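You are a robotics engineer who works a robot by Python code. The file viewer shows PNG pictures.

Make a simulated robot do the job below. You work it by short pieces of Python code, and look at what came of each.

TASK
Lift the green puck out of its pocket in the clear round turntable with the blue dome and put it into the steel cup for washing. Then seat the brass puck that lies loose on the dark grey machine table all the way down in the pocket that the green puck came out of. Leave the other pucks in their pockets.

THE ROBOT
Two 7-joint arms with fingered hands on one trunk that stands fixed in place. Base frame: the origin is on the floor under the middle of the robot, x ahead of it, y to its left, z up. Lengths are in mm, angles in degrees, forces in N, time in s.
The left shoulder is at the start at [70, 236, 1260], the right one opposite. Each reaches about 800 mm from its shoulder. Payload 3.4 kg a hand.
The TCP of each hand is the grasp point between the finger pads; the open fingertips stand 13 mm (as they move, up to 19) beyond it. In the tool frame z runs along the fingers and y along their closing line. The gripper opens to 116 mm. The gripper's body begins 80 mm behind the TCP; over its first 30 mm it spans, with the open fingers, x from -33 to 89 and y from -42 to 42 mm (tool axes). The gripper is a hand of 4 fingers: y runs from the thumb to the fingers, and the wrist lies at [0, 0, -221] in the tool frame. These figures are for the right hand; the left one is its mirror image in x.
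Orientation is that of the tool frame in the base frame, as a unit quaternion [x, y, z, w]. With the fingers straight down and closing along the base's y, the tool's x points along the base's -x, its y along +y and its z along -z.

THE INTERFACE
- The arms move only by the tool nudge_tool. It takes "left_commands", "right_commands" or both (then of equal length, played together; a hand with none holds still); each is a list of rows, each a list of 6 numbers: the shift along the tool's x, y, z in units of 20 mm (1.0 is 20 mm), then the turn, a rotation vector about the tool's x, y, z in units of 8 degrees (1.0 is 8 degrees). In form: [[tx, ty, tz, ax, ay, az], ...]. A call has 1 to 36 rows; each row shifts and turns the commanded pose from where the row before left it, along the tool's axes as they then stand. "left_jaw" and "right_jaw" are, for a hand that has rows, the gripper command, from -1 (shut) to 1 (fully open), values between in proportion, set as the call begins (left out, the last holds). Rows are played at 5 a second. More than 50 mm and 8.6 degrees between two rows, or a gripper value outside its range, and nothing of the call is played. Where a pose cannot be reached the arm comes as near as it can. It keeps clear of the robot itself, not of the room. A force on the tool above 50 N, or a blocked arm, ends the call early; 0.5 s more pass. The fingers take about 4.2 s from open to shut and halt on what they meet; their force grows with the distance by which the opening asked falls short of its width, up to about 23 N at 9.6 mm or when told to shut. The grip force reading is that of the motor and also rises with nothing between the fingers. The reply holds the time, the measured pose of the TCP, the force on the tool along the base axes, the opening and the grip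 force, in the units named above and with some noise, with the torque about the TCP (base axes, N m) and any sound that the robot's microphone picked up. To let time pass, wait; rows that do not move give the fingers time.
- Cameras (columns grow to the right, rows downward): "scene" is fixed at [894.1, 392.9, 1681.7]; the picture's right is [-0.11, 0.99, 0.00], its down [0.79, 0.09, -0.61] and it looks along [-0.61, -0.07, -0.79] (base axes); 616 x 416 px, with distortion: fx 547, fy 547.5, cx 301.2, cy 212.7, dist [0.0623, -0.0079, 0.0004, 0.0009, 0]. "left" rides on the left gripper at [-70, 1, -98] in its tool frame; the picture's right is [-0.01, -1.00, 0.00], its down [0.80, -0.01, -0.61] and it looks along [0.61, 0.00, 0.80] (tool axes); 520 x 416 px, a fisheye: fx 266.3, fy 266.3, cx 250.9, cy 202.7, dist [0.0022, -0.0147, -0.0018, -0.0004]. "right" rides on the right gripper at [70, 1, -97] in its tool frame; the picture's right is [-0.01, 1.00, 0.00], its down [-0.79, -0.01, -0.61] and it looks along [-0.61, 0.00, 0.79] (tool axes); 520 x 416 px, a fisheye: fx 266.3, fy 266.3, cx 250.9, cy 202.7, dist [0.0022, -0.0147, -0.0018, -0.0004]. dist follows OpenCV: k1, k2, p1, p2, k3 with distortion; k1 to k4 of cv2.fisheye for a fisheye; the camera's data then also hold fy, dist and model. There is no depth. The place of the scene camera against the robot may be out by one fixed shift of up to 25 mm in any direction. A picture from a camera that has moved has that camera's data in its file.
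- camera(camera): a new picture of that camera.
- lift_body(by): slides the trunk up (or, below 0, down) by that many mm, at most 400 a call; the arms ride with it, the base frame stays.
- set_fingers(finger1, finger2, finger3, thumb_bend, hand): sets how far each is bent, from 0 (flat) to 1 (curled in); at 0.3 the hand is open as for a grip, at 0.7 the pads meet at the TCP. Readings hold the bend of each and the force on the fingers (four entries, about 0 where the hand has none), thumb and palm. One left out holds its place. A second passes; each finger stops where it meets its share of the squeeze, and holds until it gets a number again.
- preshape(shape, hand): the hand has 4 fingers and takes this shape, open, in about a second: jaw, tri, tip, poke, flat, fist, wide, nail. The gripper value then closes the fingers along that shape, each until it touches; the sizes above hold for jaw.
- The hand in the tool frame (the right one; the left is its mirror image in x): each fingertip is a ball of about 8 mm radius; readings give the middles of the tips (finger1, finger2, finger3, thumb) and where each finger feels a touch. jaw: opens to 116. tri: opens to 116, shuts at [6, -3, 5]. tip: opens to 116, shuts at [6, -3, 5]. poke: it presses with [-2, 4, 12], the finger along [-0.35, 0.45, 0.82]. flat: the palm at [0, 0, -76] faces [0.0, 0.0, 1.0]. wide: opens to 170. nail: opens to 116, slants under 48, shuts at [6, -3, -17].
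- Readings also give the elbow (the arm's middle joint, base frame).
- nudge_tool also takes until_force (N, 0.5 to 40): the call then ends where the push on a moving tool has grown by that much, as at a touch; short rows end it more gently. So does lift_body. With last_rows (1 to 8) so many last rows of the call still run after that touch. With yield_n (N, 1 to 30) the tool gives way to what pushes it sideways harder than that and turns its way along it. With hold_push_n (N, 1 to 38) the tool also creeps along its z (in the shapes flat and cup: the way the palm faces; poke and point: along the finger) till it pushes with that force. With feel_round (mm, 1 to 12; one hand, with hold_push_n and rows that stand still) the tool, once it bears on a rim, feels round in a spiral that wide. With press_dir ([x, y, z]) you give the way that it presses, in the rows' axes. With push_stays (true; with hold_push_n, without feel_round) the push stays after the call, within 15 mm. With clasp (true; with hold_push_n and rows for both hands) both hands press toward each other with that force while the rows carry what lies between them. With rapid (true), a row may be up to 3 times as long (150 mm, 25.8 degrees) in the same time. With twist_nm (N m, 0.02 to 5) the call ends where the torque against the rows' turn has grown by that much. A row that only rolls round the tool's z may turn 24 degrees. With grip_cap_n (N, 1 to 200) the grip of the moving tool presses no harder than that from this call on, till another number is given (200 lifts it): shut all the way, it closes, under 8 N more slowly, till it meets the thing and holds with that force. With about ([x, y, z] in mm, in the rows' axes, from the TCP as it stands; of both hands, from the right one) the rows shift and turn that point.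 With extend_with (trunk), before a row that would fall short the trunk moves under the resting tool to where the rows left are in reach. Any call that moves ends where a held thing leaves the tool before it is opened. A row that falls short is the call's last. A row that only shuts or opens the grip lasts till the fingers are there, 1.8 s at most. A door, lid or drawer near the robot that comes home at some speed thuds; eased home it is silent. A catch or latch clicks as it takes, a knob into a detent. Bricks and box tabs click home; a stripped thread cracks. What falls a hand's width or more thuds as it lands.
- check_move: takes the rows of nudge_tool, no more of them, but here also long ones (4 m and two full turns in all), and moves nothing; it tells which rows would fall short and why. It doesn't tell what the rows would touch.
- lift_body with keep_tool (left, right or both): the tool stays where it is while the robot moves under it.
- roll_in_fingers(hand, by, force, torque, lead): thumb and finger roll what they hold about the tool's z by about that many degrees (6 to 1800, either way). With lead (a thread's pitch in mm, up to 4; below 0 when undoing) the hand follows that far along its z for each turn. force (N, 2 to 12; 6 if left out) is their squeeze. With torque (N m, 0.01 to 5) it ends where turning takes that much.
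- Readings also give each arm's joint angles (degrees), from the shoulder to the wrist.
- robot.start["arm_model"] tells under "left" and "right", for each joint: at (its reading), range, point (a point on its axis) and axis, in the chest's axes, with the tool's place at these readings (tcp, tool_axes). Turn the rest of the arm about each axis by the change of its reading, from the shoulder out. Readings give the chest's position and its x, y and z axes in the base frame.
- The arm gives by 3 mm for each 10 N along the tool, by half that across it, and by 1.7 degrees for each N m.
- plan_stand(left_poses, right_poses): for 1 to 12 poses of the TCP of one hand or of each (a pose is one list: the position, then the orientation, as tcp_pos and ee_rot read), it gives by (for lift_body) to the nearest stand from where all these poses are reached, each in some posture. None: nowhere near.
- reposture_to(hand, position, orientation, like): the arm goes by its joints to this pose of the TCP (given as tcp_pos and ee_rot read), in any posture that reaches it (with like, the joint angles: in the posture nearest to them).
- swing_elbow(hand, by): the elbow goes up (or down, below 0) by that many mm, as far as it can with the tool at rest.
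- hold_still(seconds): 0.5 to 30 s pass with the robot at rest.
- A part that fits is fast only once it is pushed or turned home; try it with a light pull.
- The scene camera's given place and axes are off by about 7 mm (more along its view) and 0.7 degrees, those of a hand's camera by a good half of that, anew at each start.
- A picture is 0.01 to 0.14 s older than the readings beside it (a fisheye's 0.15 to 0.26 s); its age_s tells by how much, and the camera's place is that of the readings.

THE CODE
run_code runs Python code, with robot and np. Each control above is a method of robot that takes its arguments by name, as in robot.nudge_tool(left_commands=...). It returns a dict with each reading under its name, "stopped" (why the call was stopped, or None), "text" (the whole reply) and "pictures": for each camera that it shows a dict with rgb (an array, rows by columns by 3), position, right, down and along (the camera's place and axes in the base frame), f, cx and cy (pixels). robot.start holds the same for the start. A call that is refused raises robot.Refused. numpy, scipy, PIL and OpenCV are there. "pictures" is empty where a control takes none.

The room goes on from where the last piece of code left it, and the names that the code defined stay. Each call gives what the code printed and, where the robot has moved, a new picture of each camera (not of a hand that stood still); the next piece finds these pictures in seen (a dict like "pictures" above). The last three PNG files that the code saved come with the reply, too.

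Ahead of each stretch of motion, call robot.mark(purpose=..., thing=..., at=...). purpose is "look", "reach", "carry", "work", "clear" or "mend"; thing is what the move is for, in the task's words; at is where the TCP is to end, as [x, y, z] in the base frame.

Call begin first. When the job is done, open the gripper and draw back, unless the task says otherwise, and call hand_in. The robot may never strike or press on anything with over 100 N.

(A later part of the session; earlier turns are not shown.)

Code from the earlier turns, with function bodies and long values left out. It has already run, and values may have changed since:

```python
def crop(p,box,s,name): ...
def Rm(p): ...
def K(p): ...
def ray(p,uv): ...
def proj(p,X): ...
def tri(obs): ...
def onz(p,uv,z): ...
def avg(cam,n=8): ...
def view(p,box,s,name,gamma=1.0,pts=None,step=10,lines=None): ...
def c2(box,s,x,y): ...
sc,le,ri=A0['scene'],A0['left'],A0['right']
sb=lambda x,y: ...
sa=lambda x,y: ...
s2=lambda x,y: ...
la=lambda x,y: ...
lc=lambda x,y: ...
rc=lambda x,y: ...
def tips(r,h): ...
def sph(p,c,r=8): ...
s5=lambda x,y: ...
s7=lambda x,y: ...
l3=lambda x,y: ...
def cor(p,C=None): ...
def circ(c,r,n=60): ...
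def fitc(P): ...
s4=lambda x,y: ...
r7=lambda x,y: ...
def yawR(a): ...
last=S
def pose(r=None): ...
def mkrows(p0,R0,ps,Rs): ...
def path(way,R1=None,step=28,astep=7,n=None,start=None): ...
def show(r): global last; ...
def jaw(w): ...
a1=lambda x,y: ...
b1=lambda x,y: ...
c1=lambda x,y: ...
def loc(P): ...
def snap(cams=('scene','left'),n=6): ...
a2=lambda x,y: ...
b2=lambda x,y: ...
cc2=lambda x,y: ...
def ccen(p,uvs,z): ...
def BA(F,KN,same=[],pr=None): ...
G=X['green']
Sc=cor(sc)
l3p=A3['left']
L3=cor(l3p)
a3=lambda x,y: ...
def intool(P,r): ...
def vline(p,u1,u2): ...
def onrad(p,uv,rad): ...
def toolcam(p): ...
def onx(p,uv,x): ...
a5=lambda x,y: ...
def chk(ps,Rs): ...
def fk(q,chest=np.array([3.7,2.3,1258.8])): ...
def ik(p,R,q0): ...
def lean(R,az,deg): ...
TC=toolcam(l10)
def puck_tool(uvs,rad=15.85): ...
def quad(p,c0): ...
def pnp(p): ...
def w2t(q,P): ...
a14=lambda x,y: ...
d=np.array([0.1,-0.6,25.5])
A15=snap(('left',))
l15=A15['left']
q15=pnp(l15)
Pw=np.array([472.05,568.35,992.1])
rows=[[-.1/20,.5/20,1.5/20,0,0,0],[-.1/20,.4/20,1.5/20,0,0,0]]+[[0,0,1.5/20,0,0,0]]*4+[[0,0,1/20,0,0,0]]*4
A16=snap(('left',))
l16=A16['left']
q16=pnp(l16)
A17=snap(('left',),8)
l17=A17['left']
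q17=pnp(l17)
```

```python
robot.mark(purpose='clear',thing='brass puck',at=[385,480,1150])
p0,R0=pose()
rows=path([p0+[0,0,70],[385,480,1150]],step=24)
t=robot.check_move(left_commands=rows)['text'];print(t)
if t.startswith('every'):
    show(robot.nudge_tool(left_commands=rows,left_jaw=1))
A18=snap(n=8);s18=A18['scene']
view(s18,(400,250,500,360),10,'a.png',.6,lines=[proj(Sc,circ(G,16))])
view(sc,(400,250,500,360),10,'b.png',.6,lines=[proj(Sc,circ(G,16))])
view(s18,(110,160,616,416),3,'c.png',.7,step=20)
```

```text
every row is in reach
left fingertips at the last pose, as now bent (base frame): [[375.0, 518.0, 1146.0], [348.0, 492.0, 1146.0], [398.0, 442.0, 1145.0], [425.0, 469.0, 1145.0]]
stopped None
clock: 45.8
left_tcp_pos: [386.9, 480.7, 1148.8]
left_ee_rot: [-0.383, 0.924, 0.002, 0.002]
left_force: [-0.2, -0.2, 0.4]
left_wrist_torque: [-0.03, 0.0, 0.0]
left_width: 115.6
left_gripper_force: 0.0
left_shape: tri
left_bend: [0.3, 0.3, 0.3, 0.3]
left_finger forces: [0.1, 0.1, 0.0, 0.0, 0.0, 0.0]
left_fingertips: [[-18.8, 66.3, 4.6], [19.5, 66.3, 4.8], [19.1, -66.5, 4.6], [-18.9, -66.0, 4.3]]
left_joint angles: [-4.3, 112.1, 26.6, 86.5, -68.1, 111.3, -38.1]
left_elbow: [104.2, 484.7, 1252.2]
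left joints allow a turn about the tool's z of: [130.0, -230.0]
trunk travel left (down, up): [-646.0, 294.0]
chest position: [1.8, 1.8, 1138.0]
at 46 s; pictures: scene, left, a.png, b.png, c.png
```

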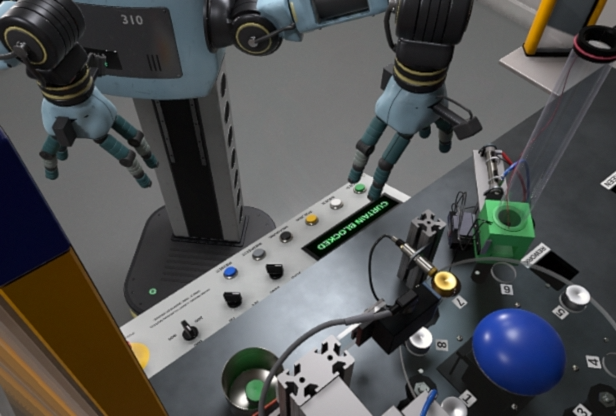

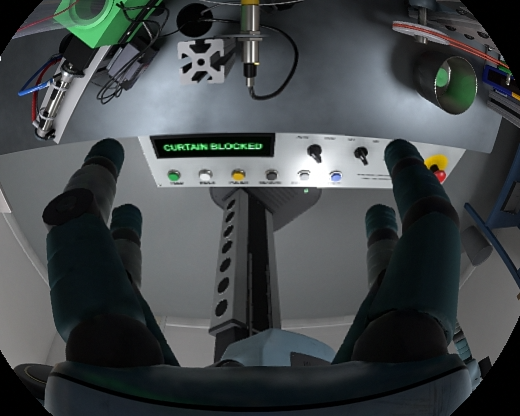

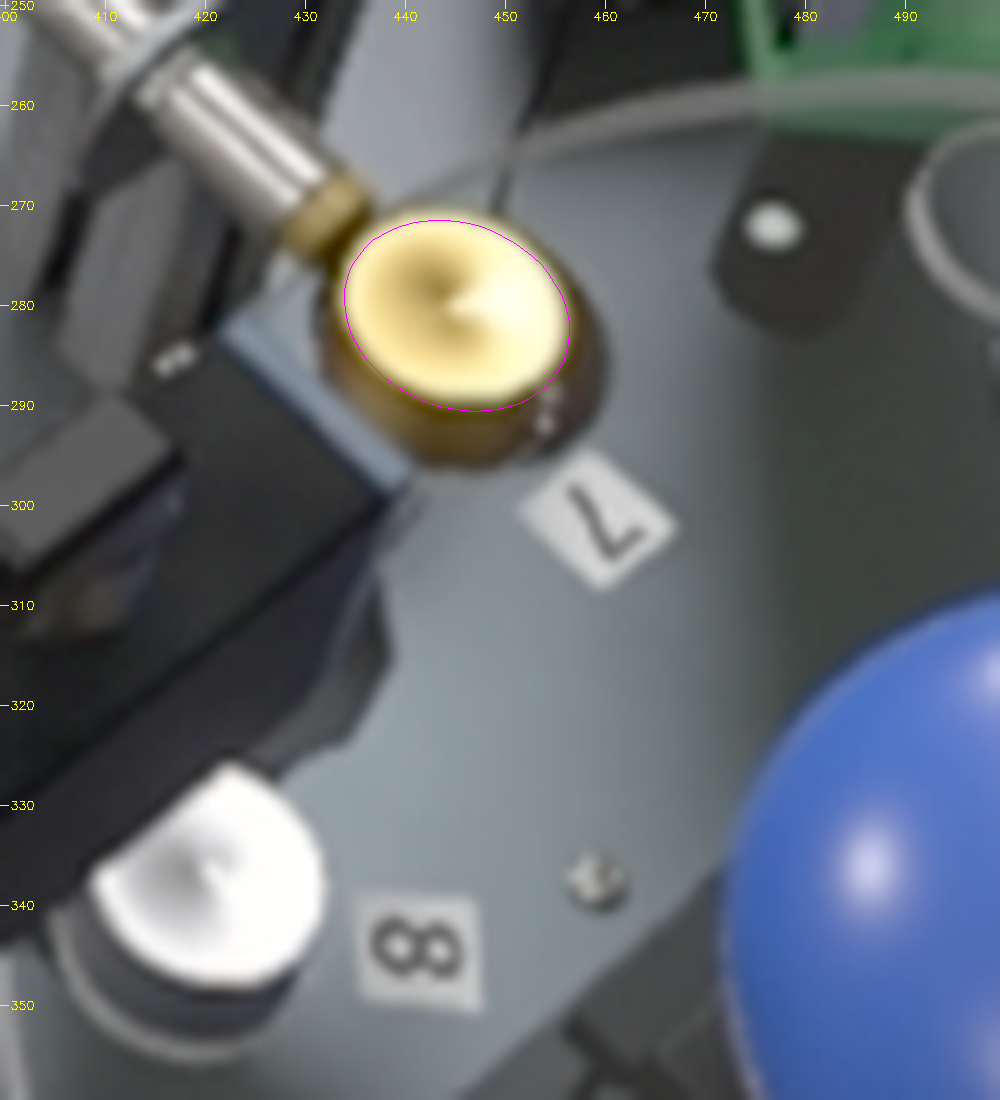

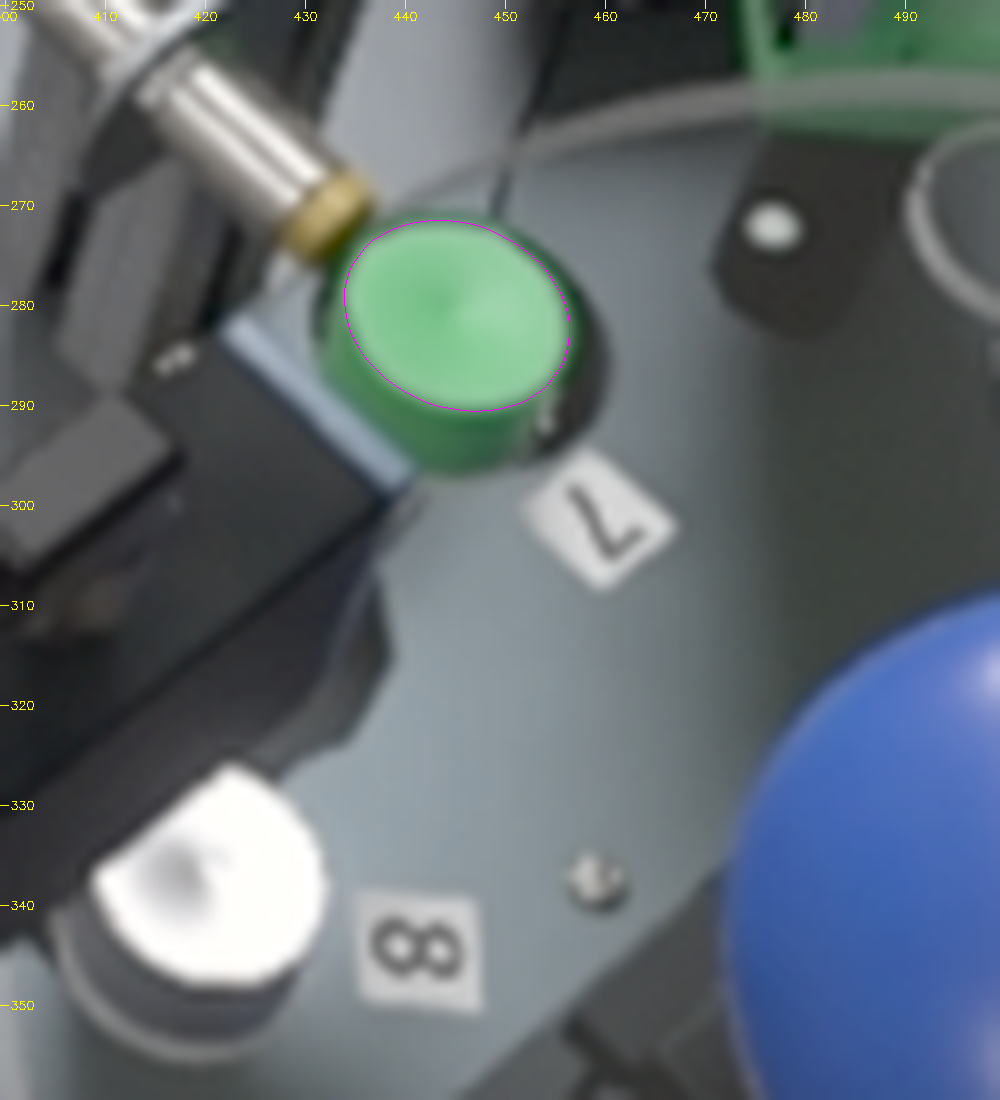

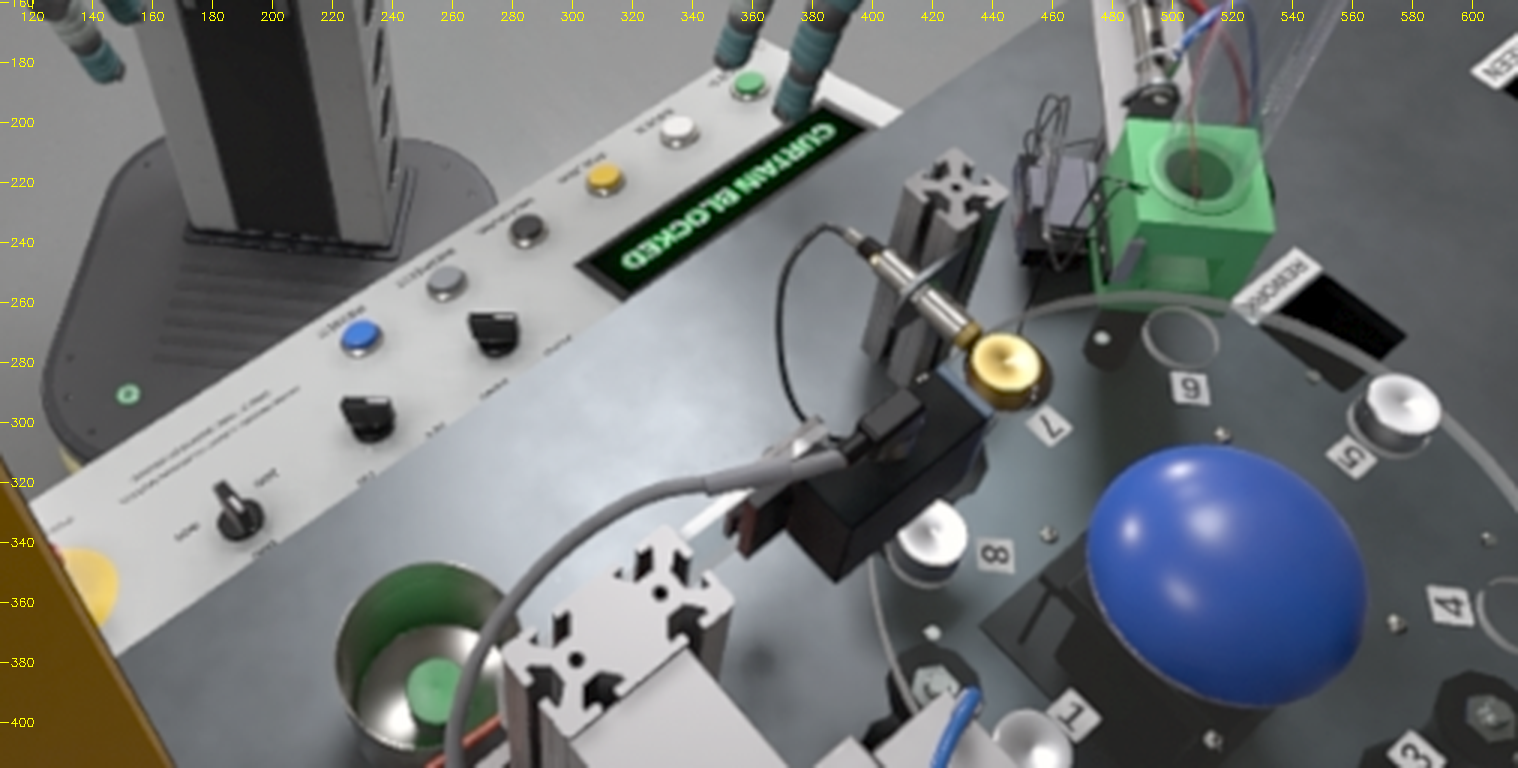

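Request:
hand_in()

```text
Handed in.
```

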